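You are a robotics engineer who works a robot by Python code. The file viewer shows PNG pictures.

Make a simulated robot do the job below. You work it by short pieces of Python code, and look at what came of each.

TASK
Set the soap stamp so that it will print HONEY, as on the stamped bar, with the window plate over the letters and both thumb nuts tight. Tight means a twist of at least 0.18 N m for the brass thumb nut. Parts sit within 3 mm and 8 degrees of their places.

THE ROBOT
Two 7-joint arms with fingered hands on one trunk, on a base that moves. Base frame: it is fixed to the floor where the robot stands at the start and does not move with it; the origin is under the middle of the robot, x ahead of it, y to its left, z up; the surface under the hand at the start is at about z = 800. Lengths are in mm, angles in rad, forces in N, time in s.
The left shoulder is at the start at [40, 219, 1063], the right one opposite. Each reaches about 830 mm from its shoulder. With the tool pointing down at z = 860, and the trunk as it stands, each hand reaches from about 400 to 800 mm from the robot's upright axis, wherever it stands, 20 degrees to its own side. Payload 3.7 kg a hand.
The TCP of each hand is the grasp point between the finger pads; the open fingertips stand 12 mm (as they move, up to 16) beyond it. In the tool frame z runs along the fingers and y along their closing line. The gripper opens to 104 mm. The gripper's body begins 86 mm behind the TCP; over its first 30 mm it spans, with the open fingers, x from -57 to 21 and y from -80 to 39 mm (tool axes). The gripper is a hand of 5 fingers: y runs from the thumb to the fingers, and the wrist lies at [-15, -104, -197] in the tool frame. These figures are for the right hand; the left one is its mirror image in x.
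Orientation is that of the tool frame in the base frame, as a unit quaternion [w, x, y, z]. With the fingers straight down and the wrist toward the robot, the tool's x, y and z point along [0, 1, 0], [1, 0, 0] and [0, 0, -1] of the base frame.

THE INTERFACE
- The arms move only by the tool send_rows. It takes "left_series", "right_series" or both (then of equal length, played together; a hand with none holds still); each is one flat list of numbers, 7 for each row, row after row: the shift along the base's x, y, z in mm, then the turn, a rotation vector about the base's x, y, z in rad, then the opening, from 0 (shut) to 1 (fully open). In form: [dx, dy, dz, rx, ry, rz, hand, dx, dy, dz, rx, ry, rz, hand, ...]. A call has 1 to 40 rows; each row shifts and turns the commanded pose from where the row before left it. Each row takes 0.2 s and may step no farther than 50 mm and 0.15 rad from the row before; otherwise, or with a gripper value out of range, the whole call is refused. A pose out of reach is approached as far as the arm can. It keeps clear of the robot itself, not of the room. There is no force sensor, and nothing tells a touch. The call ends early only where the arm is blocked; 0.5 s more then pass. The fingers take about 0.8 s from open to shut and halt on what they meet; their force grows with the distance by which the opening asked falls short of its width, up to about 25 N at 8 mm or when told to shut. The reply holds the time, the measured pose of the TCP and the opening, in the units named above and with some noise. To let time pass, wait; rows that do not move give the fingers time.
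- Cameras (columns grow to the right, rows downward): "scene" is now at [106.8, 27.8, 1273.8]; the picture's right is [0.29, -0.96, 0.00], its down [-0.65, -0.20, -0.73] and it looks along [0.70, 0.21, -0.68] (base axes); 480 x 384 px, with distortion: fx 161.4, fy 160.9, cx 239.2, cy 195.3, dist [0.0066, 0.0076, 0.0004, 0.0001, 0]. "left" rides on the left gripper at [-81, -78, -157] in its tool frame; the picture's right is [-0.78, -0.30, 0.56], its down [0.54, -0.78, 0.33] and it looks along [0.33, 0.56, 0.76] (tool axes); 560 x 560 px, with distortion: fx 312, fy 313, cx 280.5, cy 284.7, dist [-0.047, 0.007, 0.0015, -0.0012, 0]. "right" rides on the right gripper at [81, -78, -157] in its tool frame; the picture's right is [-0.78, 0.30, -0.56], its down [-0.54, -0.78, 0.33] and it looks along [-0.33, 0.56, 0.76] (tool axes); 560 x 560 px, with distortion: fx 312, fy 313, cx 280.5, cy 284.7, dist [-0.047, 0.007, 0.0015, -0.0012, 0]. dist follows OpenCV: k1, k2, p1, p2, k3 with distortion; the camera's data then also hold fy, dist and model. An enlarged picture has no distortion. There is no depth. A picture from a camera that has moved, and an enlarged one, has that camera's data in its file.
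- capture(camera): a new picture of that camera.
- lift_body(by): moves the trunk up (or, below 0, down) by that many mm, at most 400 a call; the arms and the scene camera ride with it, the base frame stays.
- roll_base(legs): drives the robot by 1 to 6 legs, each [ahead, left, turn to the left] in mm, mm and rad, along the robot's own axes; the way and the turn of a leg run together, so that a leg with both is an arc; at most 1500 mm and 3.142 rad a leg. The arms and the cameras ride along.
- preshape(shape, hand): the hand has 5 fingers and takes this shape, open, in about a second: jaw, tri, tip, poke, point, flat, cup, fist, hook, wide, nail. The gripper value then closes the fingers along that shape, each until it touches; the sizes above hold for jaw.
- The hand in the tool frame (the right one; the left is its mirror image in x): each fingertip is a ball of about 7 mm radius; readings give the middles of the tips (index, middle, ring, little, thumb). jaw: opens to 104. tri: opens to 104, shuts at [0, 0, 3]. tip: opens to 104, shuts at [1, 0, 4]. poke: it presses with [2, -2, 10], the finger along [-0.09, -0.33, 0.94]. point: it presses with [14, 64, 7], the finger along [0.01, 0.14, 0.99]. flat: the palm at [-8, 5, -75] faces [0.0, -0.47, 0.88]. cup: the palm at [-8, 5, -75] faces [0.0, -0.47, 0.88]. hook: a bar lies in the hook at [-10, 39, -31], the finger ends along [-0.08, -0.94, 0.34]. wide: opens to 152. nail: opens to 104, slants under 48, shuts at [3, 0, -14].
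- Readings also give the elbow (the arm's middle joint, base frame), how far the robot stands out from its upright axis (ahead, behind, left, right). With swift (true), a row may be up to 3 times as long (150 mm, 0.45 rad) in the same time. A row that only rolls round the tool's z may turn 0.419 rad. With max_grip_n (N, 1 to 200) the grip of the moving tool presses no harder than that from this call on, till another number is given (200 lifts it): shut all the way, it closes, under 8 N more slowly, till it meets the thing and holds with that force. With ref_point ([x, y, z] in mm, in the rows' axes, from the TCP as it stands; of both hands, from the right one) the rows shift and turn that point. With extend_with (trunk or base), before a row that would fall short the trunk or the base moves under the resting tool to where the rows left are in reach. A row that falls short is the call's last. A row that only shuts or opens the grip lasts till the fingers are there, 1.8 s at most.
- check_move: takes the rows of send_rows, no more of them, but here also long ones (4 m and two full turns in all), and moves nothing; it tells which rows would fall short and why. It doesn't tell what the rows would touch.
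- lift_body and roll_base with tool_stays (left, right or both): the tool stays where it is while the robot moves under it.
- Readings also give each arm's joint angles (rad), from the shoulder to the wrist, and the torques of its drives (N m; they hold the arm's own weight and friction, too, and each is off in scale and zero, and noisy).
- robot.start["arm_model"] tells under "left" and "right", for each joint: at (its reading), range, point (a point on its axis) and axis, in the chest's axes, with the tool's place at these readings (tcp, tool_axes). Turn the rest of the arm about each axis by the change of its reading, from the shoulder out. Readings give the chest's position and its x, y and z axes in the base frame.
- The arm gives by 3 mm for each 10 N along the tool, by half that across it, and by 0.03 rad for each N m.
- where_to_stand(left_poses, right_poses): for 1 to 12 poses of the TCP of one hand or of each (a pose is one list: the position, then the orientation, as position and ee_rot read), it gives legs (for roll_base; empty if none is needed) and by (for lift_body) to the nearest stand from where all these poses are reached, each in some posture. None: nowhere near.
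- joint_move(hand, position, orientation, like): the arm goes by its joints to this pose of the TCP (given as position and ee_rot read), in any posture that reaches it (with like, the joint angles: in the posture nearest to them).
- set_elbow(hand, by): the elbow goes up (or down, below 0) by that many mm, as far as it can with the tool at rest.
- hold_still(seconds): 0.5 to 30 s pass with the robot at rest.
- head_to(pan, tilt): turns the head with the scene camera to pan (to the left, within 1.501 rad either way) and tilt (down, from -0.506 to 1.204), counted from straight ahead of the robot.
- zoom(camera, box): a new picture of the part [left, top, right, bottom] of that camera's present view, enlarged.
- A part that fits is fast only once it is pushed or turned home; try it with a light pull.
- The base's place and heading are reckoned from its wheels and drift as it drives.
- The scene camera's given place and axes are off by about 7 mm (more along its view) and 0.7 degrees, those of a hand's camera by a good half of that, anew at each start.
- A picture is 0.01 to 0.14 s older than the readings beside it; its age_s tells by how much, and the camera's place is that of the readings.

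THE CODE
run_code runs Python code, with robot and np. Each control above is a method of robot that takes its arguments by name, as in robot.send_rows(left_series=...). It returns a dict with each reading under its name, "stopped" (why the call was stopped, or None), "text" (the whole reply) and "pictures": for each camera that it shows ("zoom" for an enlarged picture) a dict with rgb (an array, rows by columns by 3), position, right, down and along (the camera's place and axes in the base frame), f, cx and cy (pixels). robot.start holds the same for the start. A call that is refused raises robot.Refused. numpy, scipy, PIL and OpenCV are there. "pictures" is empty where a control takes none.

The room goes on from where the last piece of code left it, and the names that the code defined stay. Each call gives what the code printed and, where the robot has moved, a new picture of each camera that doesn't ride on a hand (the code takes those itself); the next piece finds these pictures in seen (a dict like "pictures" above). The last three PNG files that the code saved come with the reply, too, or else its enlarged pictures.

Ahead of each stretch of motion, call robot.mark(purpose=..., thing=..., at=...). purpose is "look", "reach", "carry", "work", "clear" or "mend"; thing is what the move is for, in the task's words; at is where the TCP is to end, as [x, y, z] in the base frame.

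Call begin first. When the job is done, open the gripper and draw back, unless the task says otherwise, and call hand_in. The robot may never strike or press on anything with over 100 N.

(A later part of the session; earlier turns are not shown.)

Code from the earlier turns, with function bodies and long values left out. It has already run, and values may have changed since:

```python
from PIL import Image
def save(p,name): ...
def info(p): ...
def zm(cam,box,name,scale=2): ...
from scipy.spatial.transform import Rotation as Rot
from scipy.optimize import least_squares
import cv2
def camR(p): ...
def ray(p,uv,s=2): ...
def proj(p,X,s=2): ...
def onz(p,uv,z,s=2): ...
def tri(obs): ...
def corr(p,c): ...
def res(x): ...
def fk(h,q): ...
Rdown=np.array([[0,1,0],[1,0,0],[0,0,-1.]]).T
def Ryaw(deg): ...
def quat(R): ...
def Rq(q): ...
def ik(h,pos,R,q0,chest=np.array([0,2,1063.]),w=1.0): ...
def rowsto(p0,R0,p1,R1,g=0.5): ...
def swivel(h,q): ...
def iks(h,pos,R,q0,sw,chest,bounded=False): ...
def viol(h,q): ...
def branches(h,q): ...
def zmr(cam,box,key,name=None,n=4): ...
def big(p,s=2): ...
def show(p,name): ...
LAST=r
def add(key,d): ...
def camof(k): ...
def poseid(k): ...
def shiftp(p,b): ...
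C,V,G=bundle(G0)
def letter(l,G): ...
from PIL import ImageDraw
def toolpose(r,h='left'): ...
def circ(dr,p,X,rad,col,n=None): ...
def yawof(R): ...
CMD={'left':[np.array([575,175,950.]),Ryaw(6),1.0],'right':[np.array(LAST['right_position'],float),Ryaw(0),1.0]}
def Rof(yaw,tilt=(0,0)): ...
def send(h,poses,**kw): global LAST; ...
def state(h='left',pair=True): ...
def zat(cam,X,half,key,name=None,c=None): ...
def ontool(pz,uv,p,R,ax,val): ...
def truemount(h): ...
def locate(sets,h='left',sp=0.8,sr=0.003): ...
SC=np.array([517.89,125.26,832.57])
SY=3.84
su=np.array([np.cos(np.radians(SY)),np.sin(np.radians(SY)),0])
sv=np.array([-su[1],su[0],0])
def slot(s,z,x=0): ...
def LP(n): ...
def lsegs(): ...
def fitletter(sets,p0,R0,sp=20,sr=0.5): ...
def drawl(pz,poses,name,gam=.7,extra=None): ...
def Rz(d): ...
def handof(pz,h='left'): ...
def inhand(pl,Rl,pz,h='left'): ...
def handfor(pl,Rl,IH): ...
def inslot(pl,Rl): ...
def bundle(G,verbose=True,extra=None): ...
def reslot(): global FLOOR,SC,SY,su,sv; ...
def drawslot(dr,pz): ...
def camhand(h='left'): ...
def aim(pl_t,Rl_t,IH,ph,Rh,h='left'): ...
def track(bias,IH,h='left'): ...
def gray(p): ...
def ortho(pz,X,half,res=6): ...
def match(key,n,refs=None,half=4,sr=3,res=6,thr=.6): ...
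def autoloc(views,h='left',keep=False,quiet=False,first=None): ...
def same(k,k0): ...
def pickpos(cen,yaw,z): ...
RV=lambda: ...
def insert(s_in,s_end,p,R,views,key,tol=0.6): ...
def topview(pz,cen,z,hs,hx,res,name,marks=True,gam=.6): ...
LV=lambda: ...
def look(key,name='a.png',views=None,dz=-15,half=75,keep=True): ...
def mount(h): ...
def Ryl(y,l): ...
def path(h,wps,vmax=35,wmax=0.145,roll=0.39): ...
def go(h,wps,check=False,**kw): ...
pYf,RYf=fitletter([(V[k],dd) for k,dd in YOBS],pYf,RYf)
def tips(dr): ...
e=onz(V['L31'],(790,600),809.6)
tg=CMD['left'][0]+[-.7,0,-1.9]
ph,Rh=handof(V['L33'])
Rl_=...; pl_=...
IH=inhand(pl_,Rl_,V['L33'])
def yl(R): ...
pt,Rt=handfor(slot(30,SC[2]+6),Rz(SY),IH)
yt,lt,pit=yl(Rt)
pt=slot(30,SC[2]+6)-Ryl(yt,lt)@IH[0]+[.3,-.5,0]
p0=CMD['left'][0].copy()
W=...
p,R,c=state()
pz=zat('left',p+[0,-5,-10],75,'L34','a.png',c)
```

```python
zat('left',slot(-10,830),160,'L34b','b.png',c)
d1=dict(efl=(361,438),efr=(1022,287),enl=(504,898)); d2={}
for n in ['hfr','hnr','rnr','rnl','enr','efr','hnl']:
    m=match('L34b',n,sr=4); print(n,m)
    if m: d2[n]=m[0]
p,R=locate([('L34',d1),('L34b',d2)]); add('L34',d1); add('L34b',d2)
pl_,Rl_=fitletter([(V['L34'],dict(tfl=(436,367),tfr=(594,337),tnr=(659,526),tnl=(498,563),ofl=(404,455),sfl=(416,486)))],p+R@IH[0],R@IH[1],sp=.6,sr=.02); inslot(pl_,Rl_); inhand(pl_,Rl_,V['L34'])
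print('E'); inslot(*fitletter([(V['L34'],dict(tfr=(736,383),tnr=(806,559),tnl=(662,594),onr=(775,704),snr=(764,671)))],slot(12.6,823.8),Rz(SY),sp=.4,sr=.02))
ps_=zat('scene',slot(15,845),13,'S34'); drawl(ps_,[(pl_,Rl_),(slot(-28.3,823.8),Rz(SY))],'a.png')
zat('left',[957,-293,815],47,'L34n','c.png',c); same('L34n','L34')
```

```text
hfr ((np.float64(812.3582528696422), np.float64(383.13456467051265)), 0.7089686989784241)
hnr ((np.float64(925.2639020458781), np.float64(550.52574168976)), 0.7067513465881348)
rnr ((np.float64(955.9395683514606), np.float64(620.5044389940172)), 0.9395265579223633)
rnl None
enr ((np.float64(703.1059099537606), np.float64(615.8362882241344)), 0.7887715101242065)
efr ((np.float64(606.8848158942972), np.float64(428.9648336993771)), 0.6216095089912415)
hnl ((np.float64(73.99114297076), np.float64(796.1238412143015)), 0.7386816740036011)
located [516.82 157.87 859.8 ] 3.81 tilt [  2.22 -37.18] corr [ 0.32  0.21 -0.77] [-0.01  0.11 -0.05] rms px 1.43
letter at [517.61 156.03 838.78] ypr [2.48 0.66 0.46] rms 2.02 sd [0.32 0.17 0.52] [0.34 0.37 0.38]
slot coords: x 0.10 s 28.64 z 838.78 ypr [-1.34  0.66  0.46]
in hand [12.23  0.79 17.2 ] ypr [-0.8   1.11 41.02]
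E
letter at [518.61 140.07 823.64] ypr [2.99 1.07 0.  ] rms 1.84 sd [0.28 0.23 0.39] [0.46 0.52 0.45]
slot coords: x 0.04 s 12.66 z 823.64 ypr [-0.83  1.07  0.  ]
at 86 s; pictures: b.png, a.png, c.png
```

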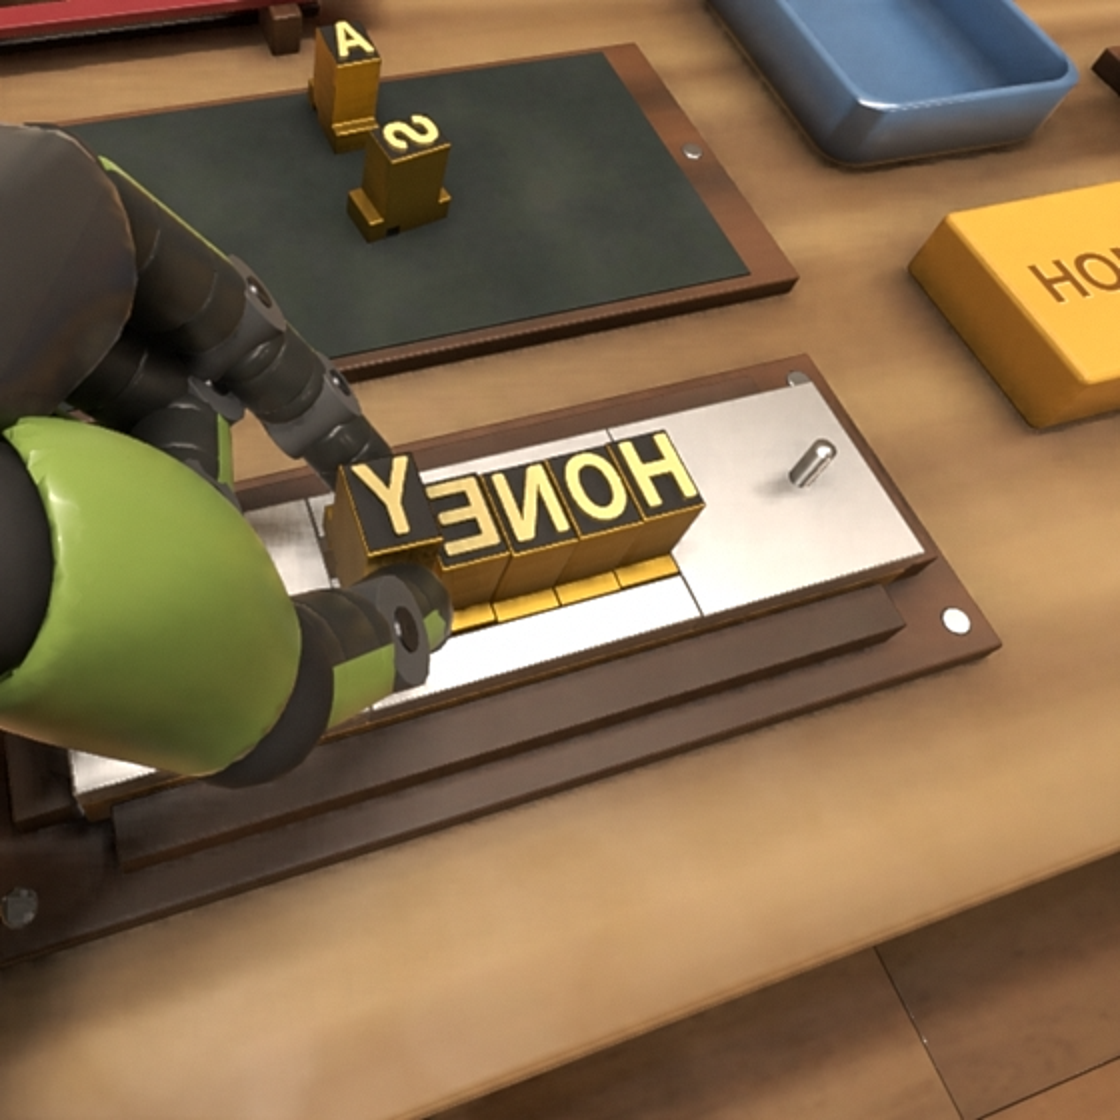

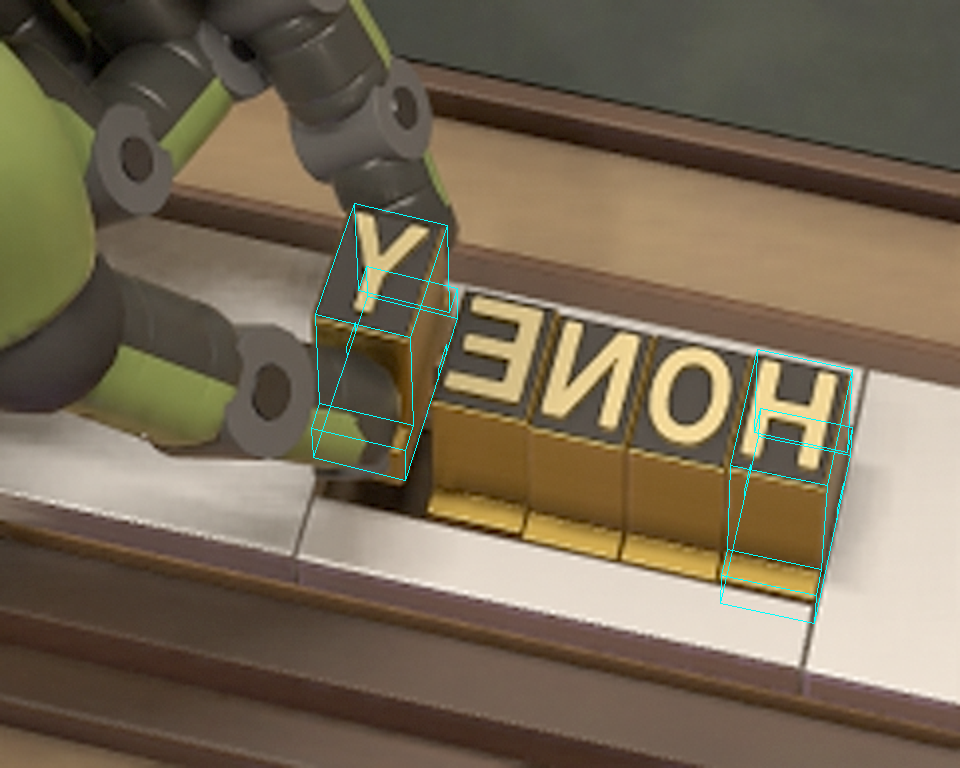

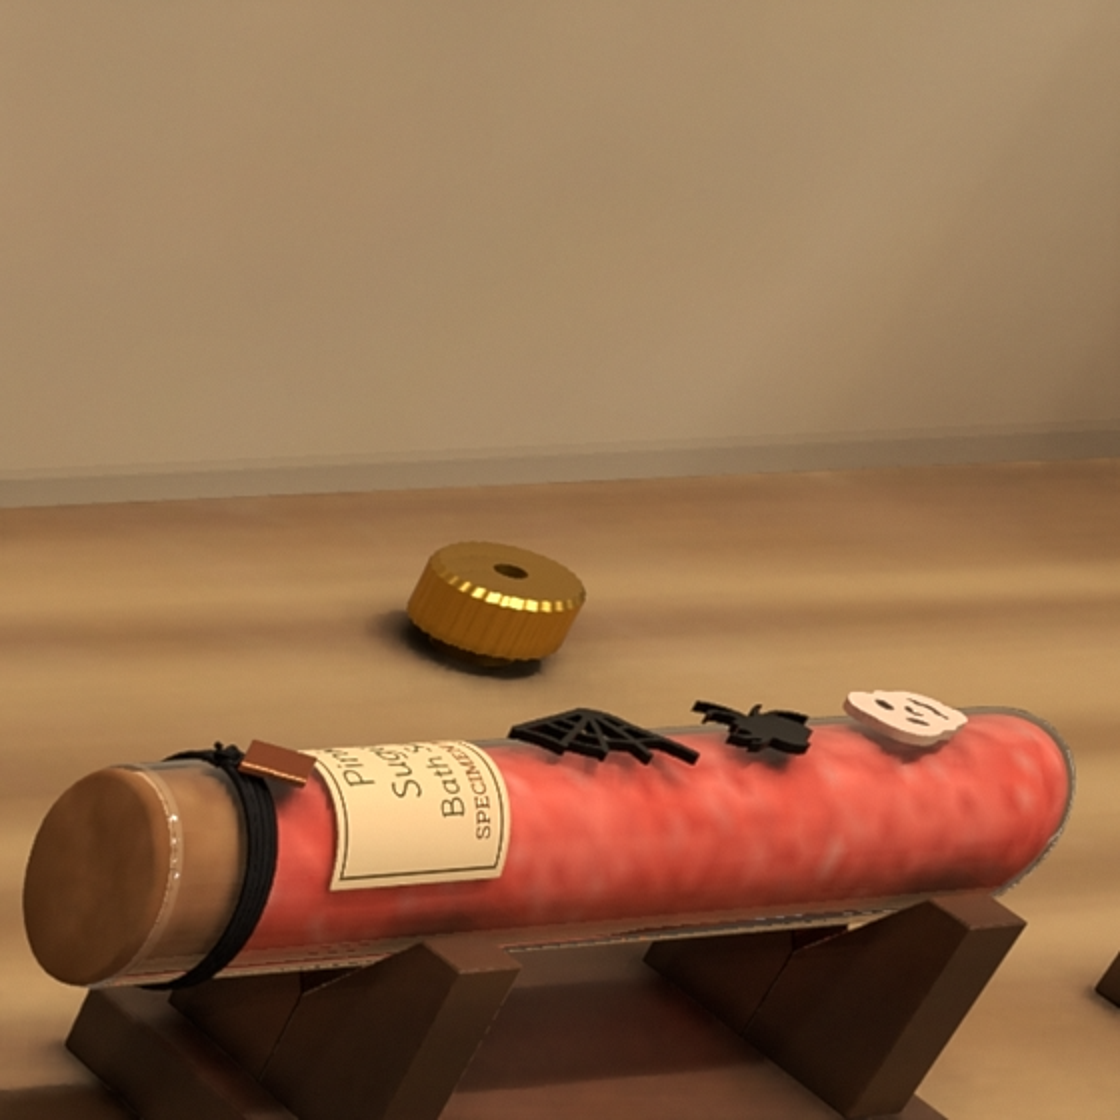

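```python
IH=inhand(pl_,Rl_,V['L34'])
YV=[(slot(-10,830),160,['hfr','hnr','rnr','enr','efr','hnl'])]
T=SC[2]
pt,yt=aim(slot(26.7,T+1.6),Rz(SY),IH,p,R); err=p-CMD['left'][0]; pt=pt+0.4*(err-np.array([0,0,.3]))
go('left',[dict(p=pt,yaw=yt,n=2)])
p,R,ex,es,ez=look('L35','a.png',YV,dz=-10)
if abs(ex)<0.9 and es<27.9:
    go('left',[dict(p=CMD['left'][0]-0.7*ex*su+0.7*(26.6-es)*sv+[0,0,T-2.2-ez],n=2)])
    p,R,ex,es,ez=look('L36','b.png',YV,dz=-10)
```

```text
in hand [12.23  0.79 17.2 ] ypr [-0.8   1.11 41.02]
located [517.66 155.73 854.24] 4.87 tilt [  3.2  -37.05] corr [0.66 0.14 0.23] [-0.02  0.06 -0.03] rms px 0.57
slot coords: x 0.97 s 26.50 z 833.22 ypr [-0.29  0.28  0.54]
err [ 0.68 -0.73  0.69] w 14.2 read [517.4, 156.8, 854.4]
at 87 s; pictures: scene, a.png
```

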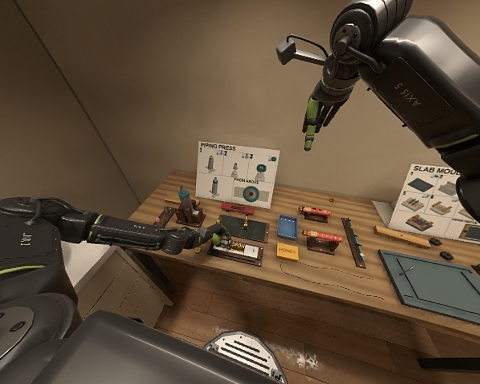

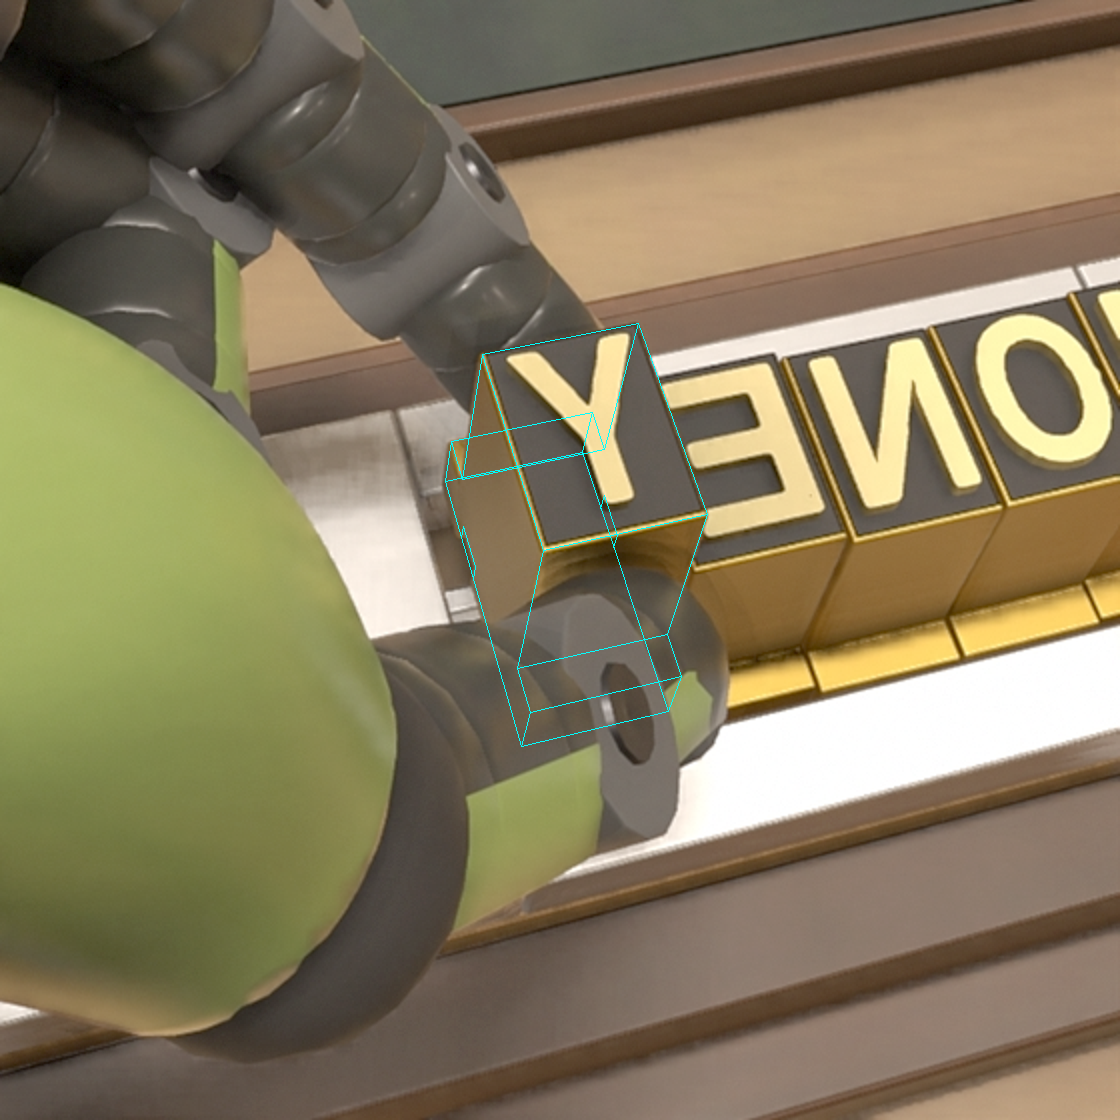

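```python
p0=CMD['left'][0].copy()
go('left',[dict(p=p0-0.8*su+0.2*sv+[0,0,-0.8],n=1),dict(p=p0-0.8*su+0.2*sv+[0,0,T-2.2-ez],n=1)])
p,R,ex,es,ez=look('L36','a.png',YV,dz=-10)
```

```text
located [517.18 156.75 850.88] 4.79 tilt [  3.25 -37.11] corr [ 0.53 -0.44 -0.21] [ 0.04  0.17 -0.01] rms px 0.39
slot coords: x 0.61 s 27.52 z 829.86 ypr [-0.37  0.14  0.47]
err [1.01 0.15 0.99] w 14.1 read [517.1, 157.1, 850.9]
at 88 s; pictures: scene, a.png
```

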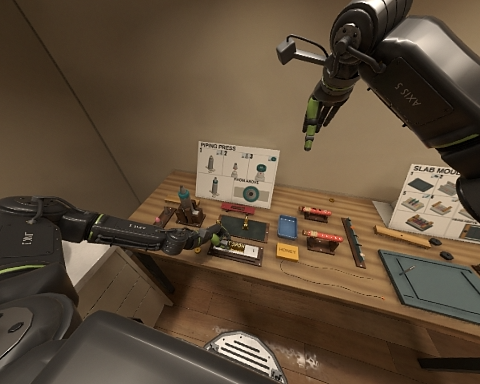

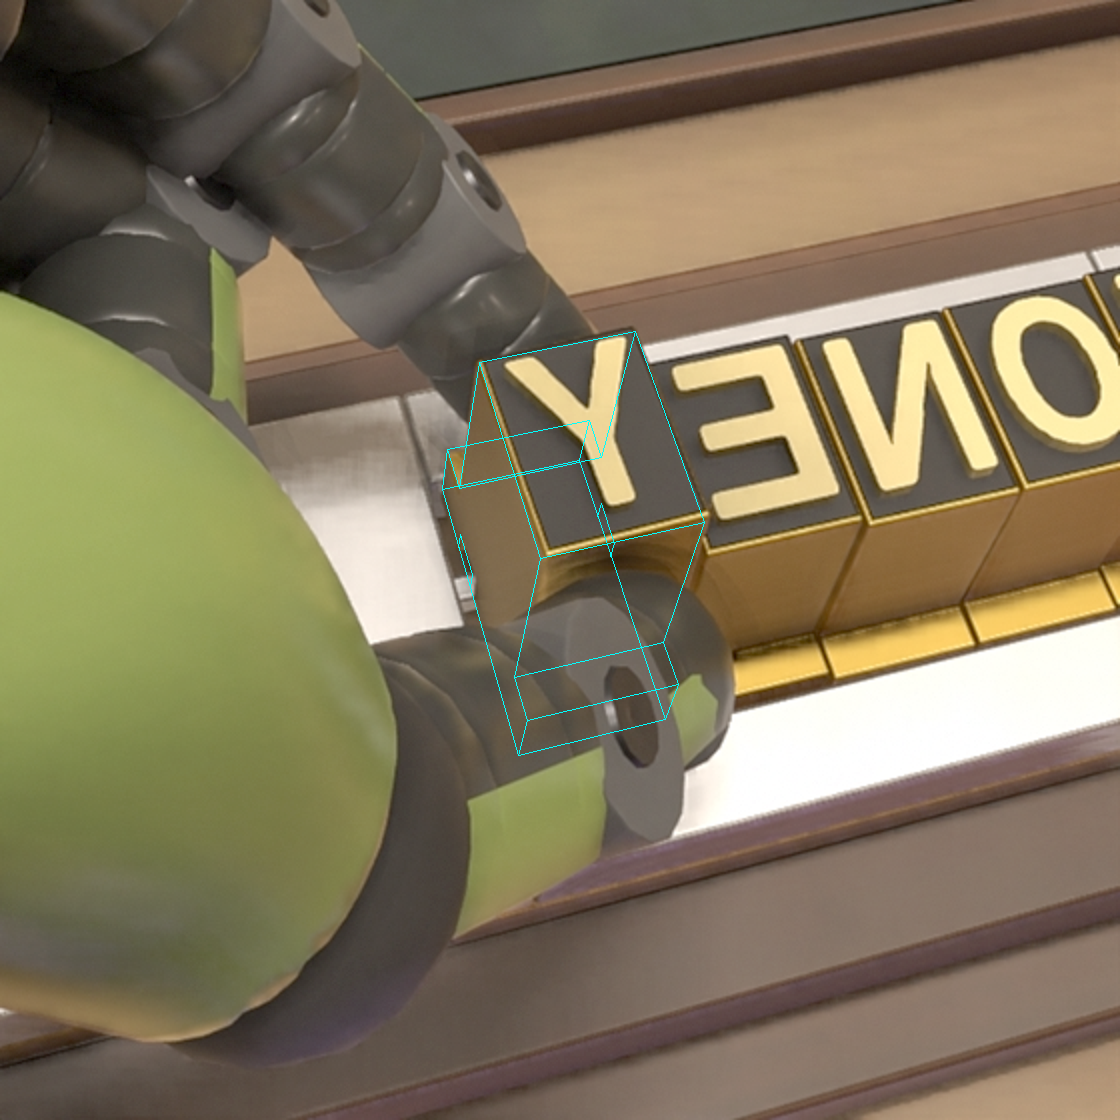

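```python
go('left',[dict(p=CMD['left'][0]-0.5*su-0.3*sv+[0,0,T-7.7-ez],n=3)])
p,R,ex,es,ez=look('L37','a.png',YV,dz=-10)
zat('scene',slot(15,845),13,'S37','b.png')
```

```text
located [516.16 156.78 844.67] 4.81 tilt [  3.22 -37.12] corr [ 1.24 -0.71  0.47] [ 0.08  0.18 -0.04] rms px 0.57
slot coords: x -0.42 s 27.61 z 823.65 ypr [-0.35  0.2   0.46]
err [0.47 0.51 0.59] w 13.6 read [516.6, 158.0, 844.7]
at 89 s; pictures: scene, a.png, b.png
```

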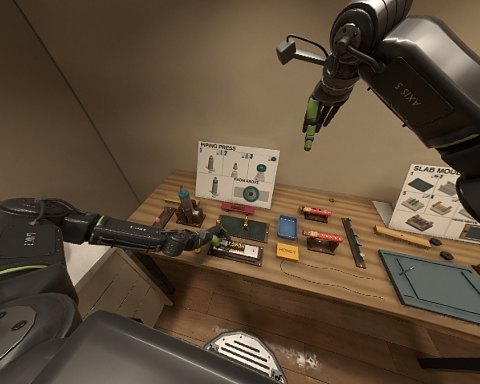

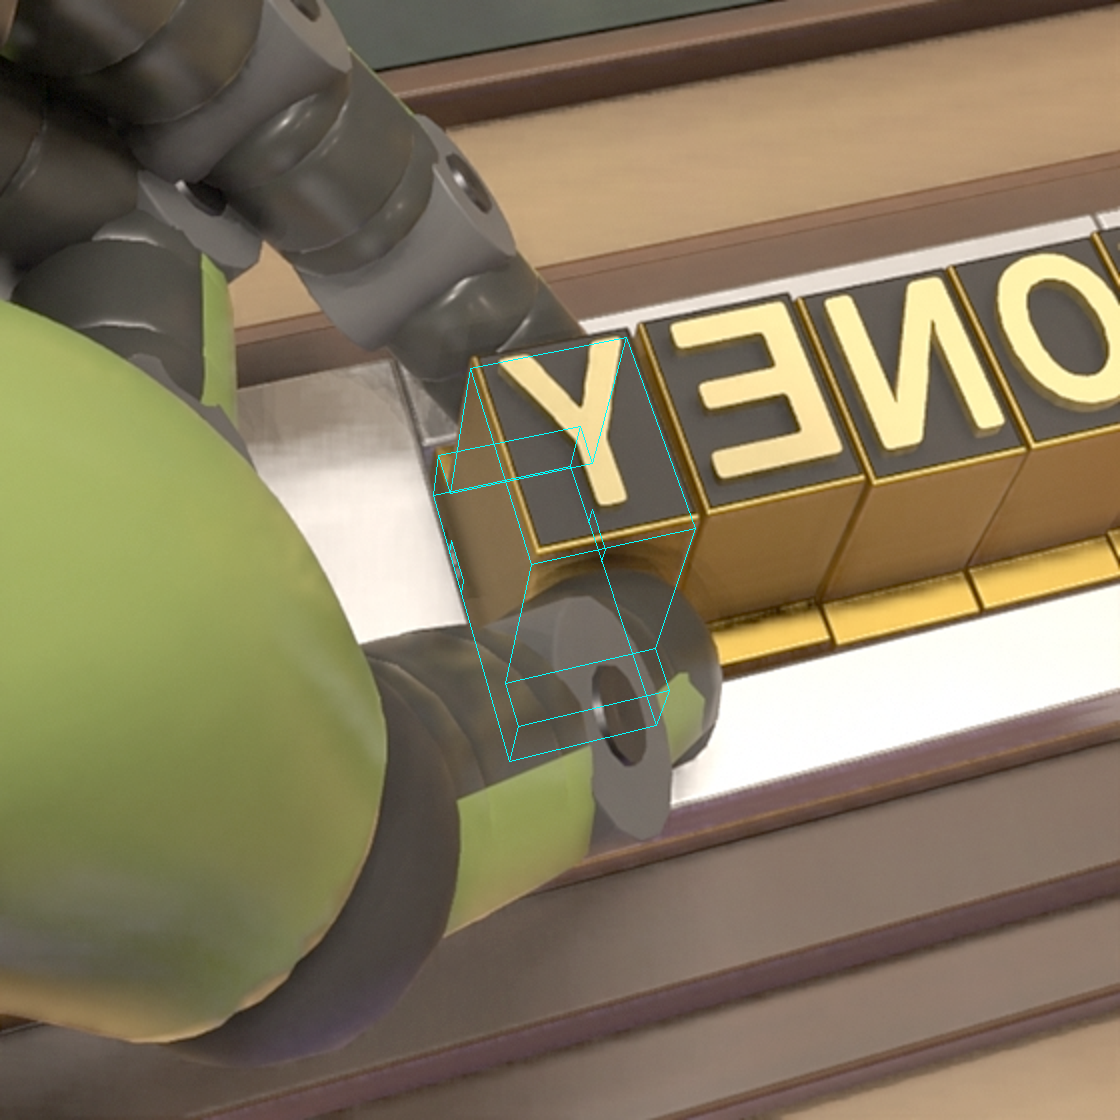

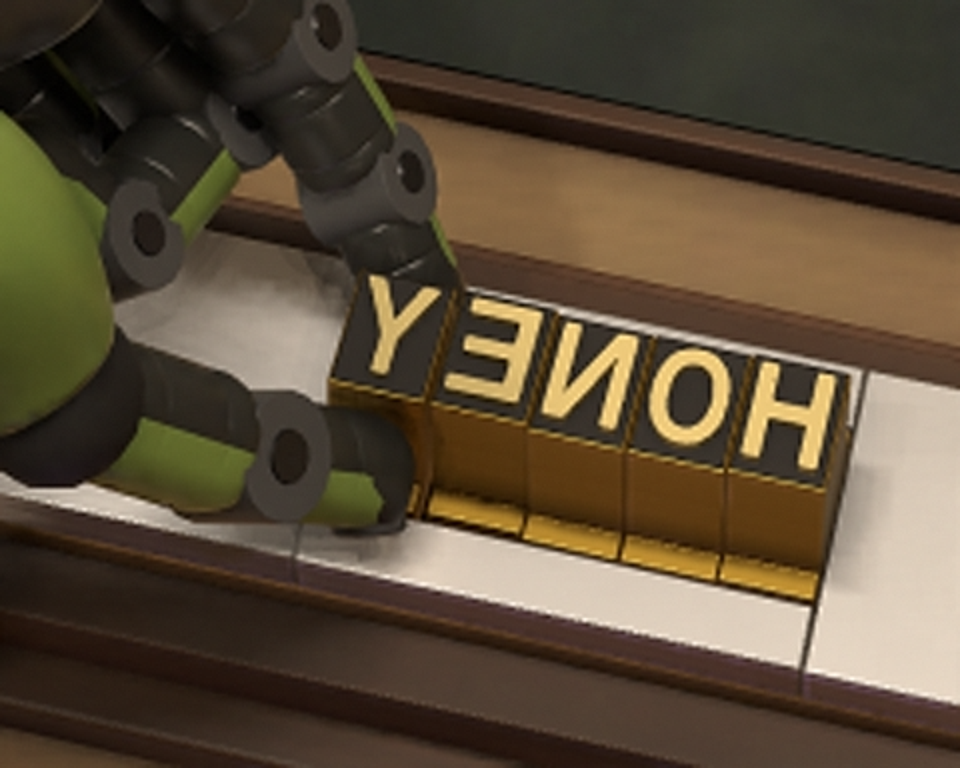

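```python
p0=CMD['left'][0].copy()
robot.mark(purpose='clear',thing='letter Y',at=[float(x) for x in p0+[0,12,30]])
go('left',[dict(g=.27,n=1),dict(p=p0+[0,4,9],g=.3,n=1),dict(p=p0+[0,12,28],n=1)])
PL=letter('p',G); print(PL)
robot.mark(purpose='reach',thing='window plate',at=[float(PL[0][0]),float(PL[0][1]),823])
go('left',[dict(p=p0+[14,15,46],lean=-33,g=.4,n=1),dict(p=[680,182,897],yaw=3.8,lean=0,g=1,n=5)])
r=robot.preshape(shape='tri',hand='left'); LAST=r; CMD['left'][2]=1.0; print(r['left_fingertips'],r['left_gripper_width'],r['left_position'])
go('left',[dict(p=[725,186,868],g=.7,n=2),dict(p=[PL[0][0],PL[0][1]-.7,845],g=.54,n=2),dict(n=1)])
p,R,c=state(); print(LAST['left_fingertips']); pz=zat('left',PL[0]+[0,-20,0],140,'L38','a.png',c); zat('scene',slot(0,845),20,'S38','b.png')
```

```text
(array([741.43, 187.41, 821.22]), np.float64(3.7372230199515752), np.float64(39.84405515545507), np.float64(175.91676318051273))
[[-8.4, 55.7, 4.5], [9.0, 52.8, 3.2], [24.5, -6.7, -55.4], [35.6, -7.9, -61.9], [-0.1, -60.5, 0.8]] 99.4 [680.6, 181.0, 901.1]
left t 95.3 cmd [741.43 186.71 845.  ] 3.8 | cam-derived [740.88 186.3  847.9 ] 3.81 tilt [-0.01 -0.12] | read [741.1, 185.2, 846.5] w 57.4 tips [-9.4, 36.4, 4.2] [0.4, -36.0, 2.6]
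[[-9.4, 36.4, 4.2], [9.4, 35.8, 4.6], [24.5, -6.7, -55.4], [35.6, -7.9, -61.9], [0.4, -36.0, 2.6]]
at 95 s; pictures: scene, a.png, b.png
```

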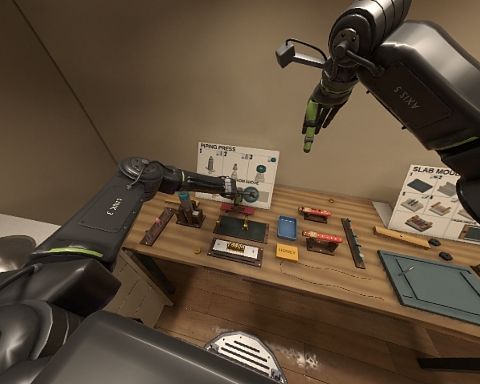

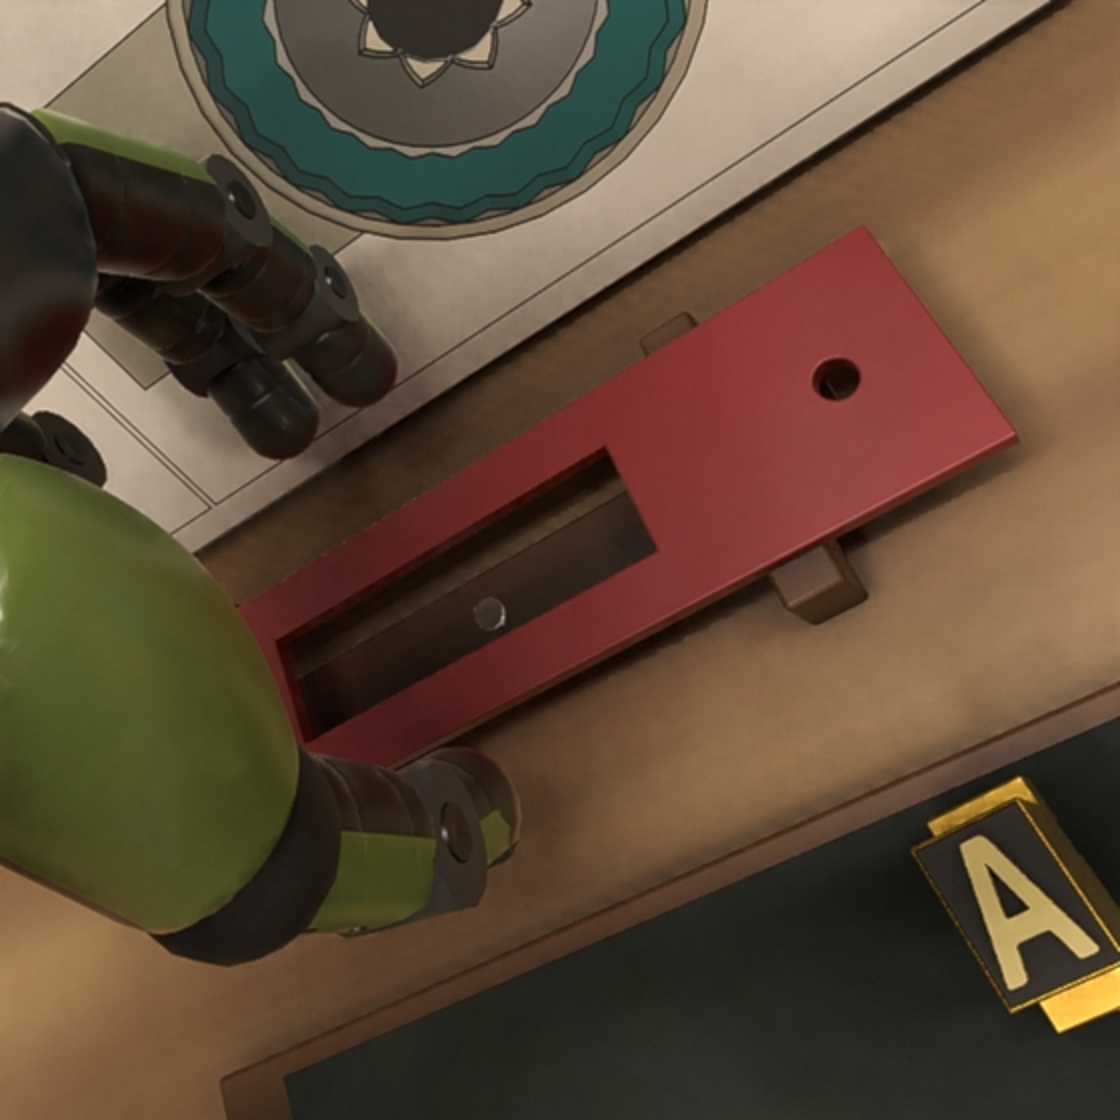

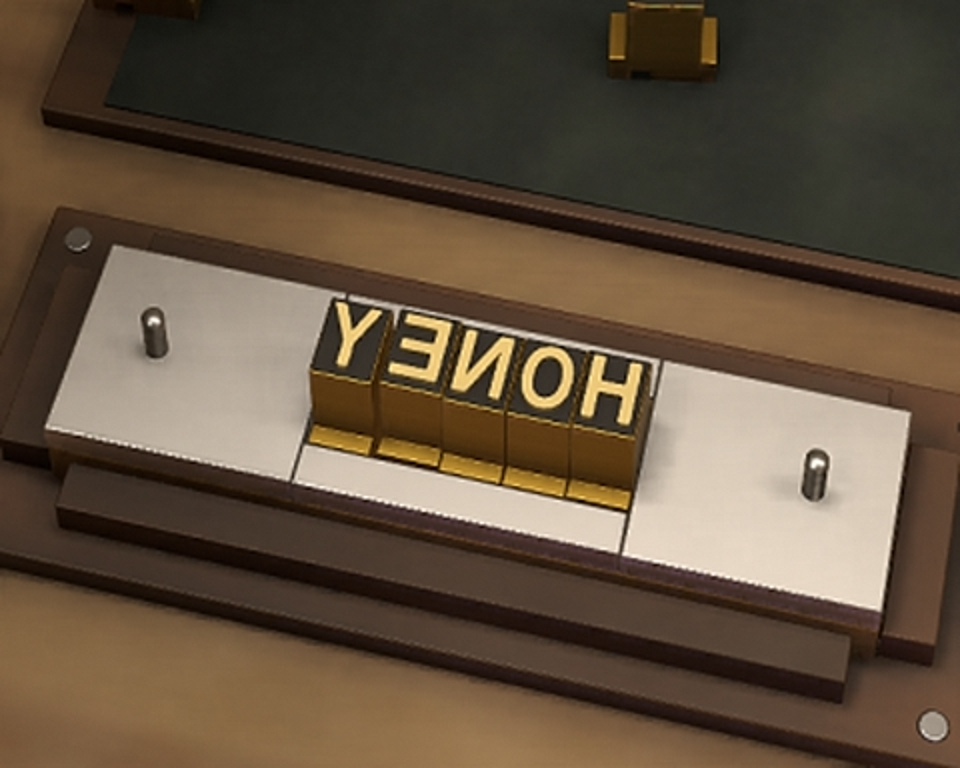

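```python
d={}
for n in ['pfr','pnr','phr','wfr','wnr','wfl']:
    m=match('L38',n,sr=4); print(n,m)
    if m: d[n]=m[0]
ph,Rh=locate([('L38',d)]); add('L38',d); print('err',ph-CMD['left'][0])
pc=PL[0]; pu=Rz(PL[1])[:,0]; pv=Rz(PL[1])[:,1]
def orthoimg(pz,cen,u,v,hs,hx,res,gam=.6):
    s_=np.arange(hs,-hs,-1/res); x_=np.arange(hx,-hx,-1/res); ss,xx=np.meshgrid(s_,x_)
    X=cen+ss.reshape(-1,1)*v+xx.reshape(-1,1)*u; uv=proj(pz,X,1).astype(np.float32)
    im=cv2.remap(np.asarray(pz['rgb'],np.float32),uv[:,0].reshape(ss.shape),uv[:,1].reshape(ss.shape),cv2.INTER_CUBIC)
    im=Image.fromarray((255*(np.clip(im,0,255)/255)**gam).astype(np.uint8)); dr=ImageDraw.Draw(im)
    for s0 in range(-int(hs),int(hs)+1):
        u_=(hs-s0)*res; dr.line([(u_,0),(u_,12 if s0%5==0 else 5)],fill=(0,255,255))
        if s0%5==0: dr.text((u_+2,12),str(s0),fill=(0,255,255))
    for x0 in range(-int(hx),int(hx)+1):
        v_=(hx-x0)*res; dr.line([(0,v_),(12 if x0%5==0 else 5,v_)],fill=(0,255,255))
        if x0%5==0: dr.text((14,v_-5),str(x0),fill=(0,255,255))
    return im
zat('left',pc-52*pv,62,'L38b',None,c); same('L38b','L38')
orthoimg(V['L38b'],pc-52*pv,pu,pv,28,22,20).save('a.png')
orthoimg(V['L_ON'],pc+60*pv-19.9*pu,np.array([0,0,1.]),pv,20,8,20).save('b.png')
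```

```text
pfr ((np.float64(864.0548278739262), np.float64(225.21396170558117)), 0.8185080289840698)
pnr ((np.float64(1018.0290435675785), np.float64(436.6539004232707)), 0.7403253316879272)
phr ((np.float64(835.6679722042671), np.float64(377.5232155312818)), 0.8977612853050232)
wfr ((np.float64(605.8385392226326), np.float64(446.91510399482854)), 0.7896568775177002)
wnr ((np.float64(657.0446152915922), np.float64(545.5299930888173)), 0.8049802184104919)
wfl ((np.float64(275.68066112831724), np.float64(639.356787628131)), 0.931227445602417)
located [741.07 186.91 847.06] 3.82 tilt [-0.04 -0.08] corr [0.01 0.31 0.99] [-0.03 -0.02  0.02] rms px 0.61
err [-0.36  0.2   2.06]
at 95 s; pictures: a.png, b.png
```

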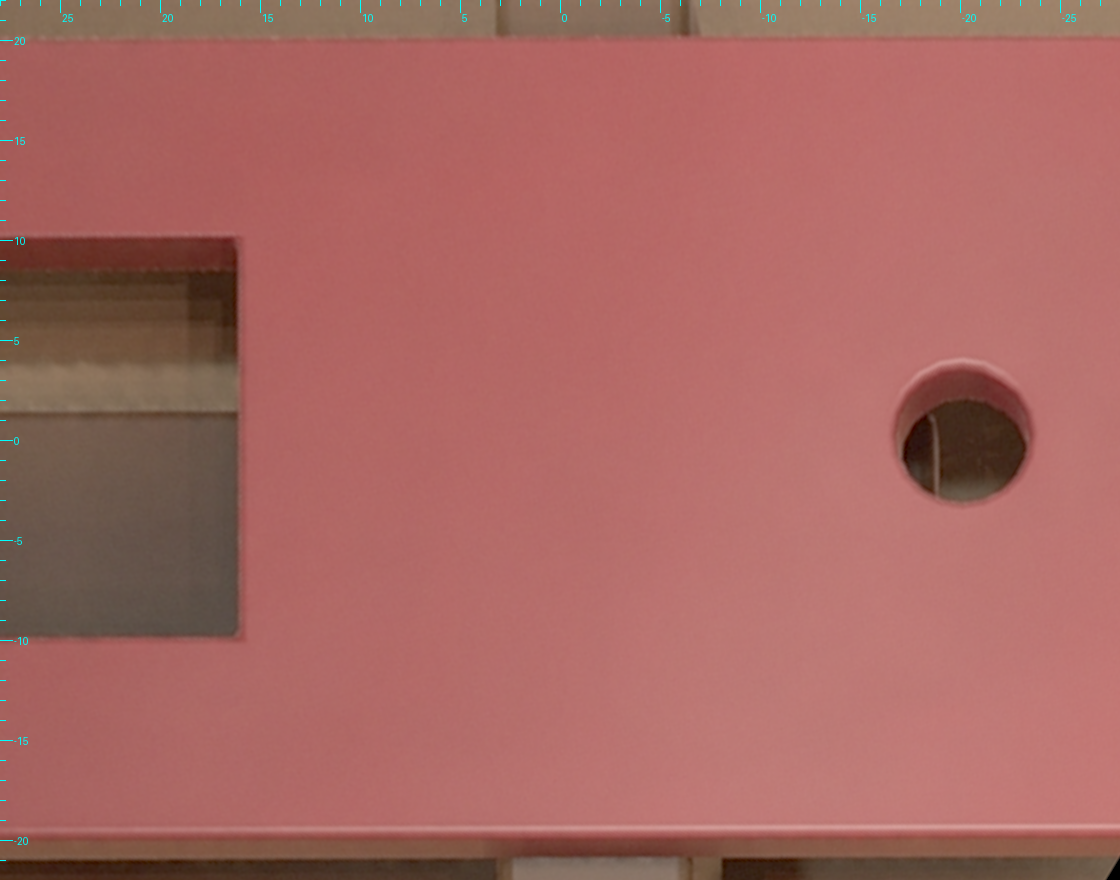

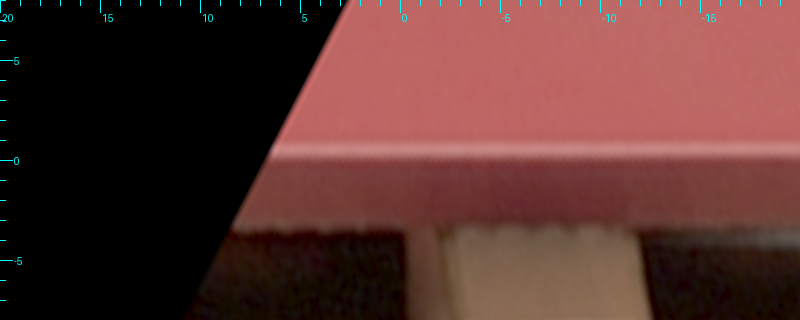

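```python
PV=[(pc-35*pv,125,['pfr','pnr','phr','wfr','wnr'])]
tg=np.array([pc[0]+.6,pc[1]-.5,822.5])
go('left',[dict(p=tg+[0,0,8],g=.49,n=2),dict(p=tg,g=.47,n=2),dict(n=1)])
ph,Rh,ks=autoloc(PV); print('err',ph-CMD['left'][0],LAST['left_fingertips'])
dz=824.0-ph[2]
if abs(dz)>0.8: tg=tg+[0,0,dz]; go('left',[dict(p=tg,g=.44,n=1),dict(g=0,n=1)],max_grip_n=8)
else: go('left',[dict(g=0,n=1)],max_grip_n=8)
p,R,c=state(); print(LAST['left_fingertips']); zat('left',p+[0,-25,0],125,'L39','a.png',c)
```

```text
matched [['pfr', 'phr', 'wfr', 'wnr']]
located [741.92 188.19 824.85] 3.75 tilt [ 0.06 -0.09] corr [-0.55 -0.12  0.04] [ 0.01 -0.07 -0.01] rms px 0.15
err [-0.12  1.29  2.35] [[-8.6, 31.7, 3.7], [9.4, 31.6, 4.3], [24.5, -6.7, -55.4], [35.6, -7.9, -61.9], [0.4, -31.6, 3.0]]
left t 98.1 cmd [742.03 186.91 821.65] 3.8 | cam-derived [740.89 186.9  822.19] 3.7 tilt [-0.07 -0.21] | read [742.0, 186.1, 822.9] w 37.2 tips [-9.8, 25.0, 3.3] [-0.4, -26.3, 3.1]
[[-9.8, 25.0, 3.3], [9.5, 25.2, 4.0], [24.8, -6.5, -56.7], [36.2, -8.5, -63.3], [-0.4, -26.3, 3.1]]
at 98 s; pictures: scene, a.png
```

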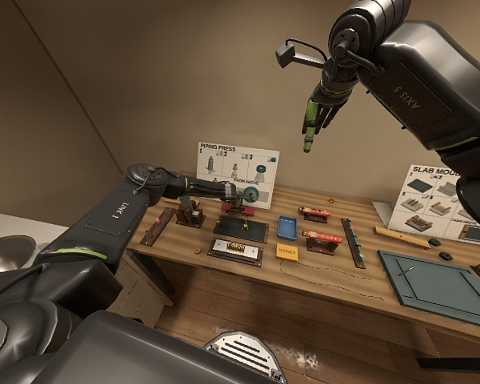

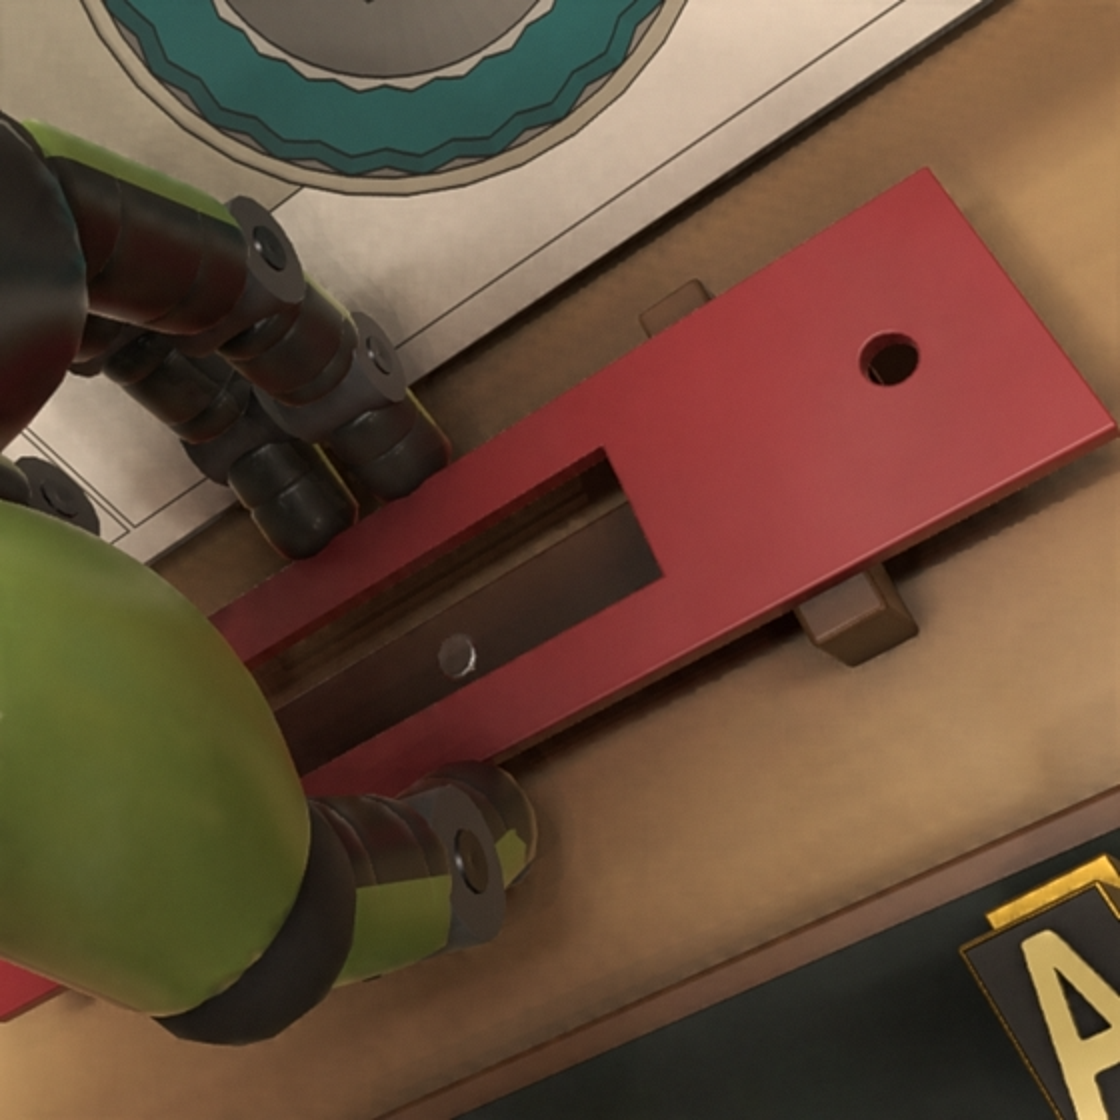

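```python
PM=dict(pfr=(19.95,-88,0),pnr=(-19.95,-88,0),wfr=(10.15,-36.1,0),wnr=(-9.85,-36.1,0),wfl=(10.15,36.1,0),wnl=(-9.85,36.1,0),phr=(0.35,-72.2,0),phl=(0.35,72.2,0),pfl=(19.95,88,0),pnl=(-19.95,88,0))
def fitobj(sets,M,p0,R0,sp=3,sr=0.05):
    def f(x):
        R=Rot.from_rotvec(x[3:]).as_matrix()@R0; r=[x[:3]/sp,x[3:]/sr]
        for pz,d in sets: r.append(((proj(pz,np.array([M[n] for n in d])@R.T+p0+x[:3])-np.array(list(d.values())))/1.5).ravel())
        return np.concatenate(r)
    s=least_squares(f,np.zeros(6),loss='soft_l1'); R=Rot.from_rotvec(s.x[3:]).as_matrix()@R0; p=p0+s.x[:3]
    sd=np.sqrt(np.diag(np.linalg.inv(s.jac.T@s.jac)))
    print('obj at',p,'ypr',Rot.from_matrix(R).as_euler('ZYX',degrees=True),'rms',round(1.5*np.sqrt(np.mean(s.fun[6:]**2)),2),'sd',sd[:3],np.degrees(sd[3:])); return p,R
pp,Rp_=fitobj([(V['L39'],dict(pfr=(928,167),pnr=(1116,425),wfr=(605,446),wnr=(665,575),phr=(889,358)))],PM,pc,Rz(PL[1]),sp=1,sr=.004); IP=inhand(pp,Rp_,V['L39'])
robot.mark(purpose='carry',thing='window plate',at=[float(x) for x in slot(0,841)])
p0=CMD['left'][0].copy()
go('left',[dict(p=p0+[0,0,6],n=1),dict(p=p0+[-2,0,22],n=2)])
p,R,c=state(); print(LAST['left_fingertips']); zat('left',p+[0,-25,0],135,'L40','a.png',c); zat('scene',p+[0,0,-4],22,'S40','b.png')
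```

```text
obj at [740.11 185.95 820.36] ypr [3.48 0.06 0.03] rms 1.03 sd [0.32 0.11 0.56] [0.22 0.23 0.21]
in hand [-0.89 -0.84  1.84] ypr [-0.22 -0.03  0.24]
left t 99.2 cmd [740.03 186.91 843.65] 3.8 | cam-derived [738.61 187.46 844.8 ] 3.85 tilt [-0.02 -0.12] | read [740.2, 186.9, 843.7] w 35.1 tips [-7.5, 25.0, 3.7] [-0.4, -26.3, 3.1]
[[-7.5, 25.0, 3.7], [9.5, 25.2, 4.0], [24.9, -4.9, -64.2], [37.1, -5.8, -70.2], [-0.4, -26.3, 3.1]]
at 99 s; pictures: scene, a.png, b.png
```

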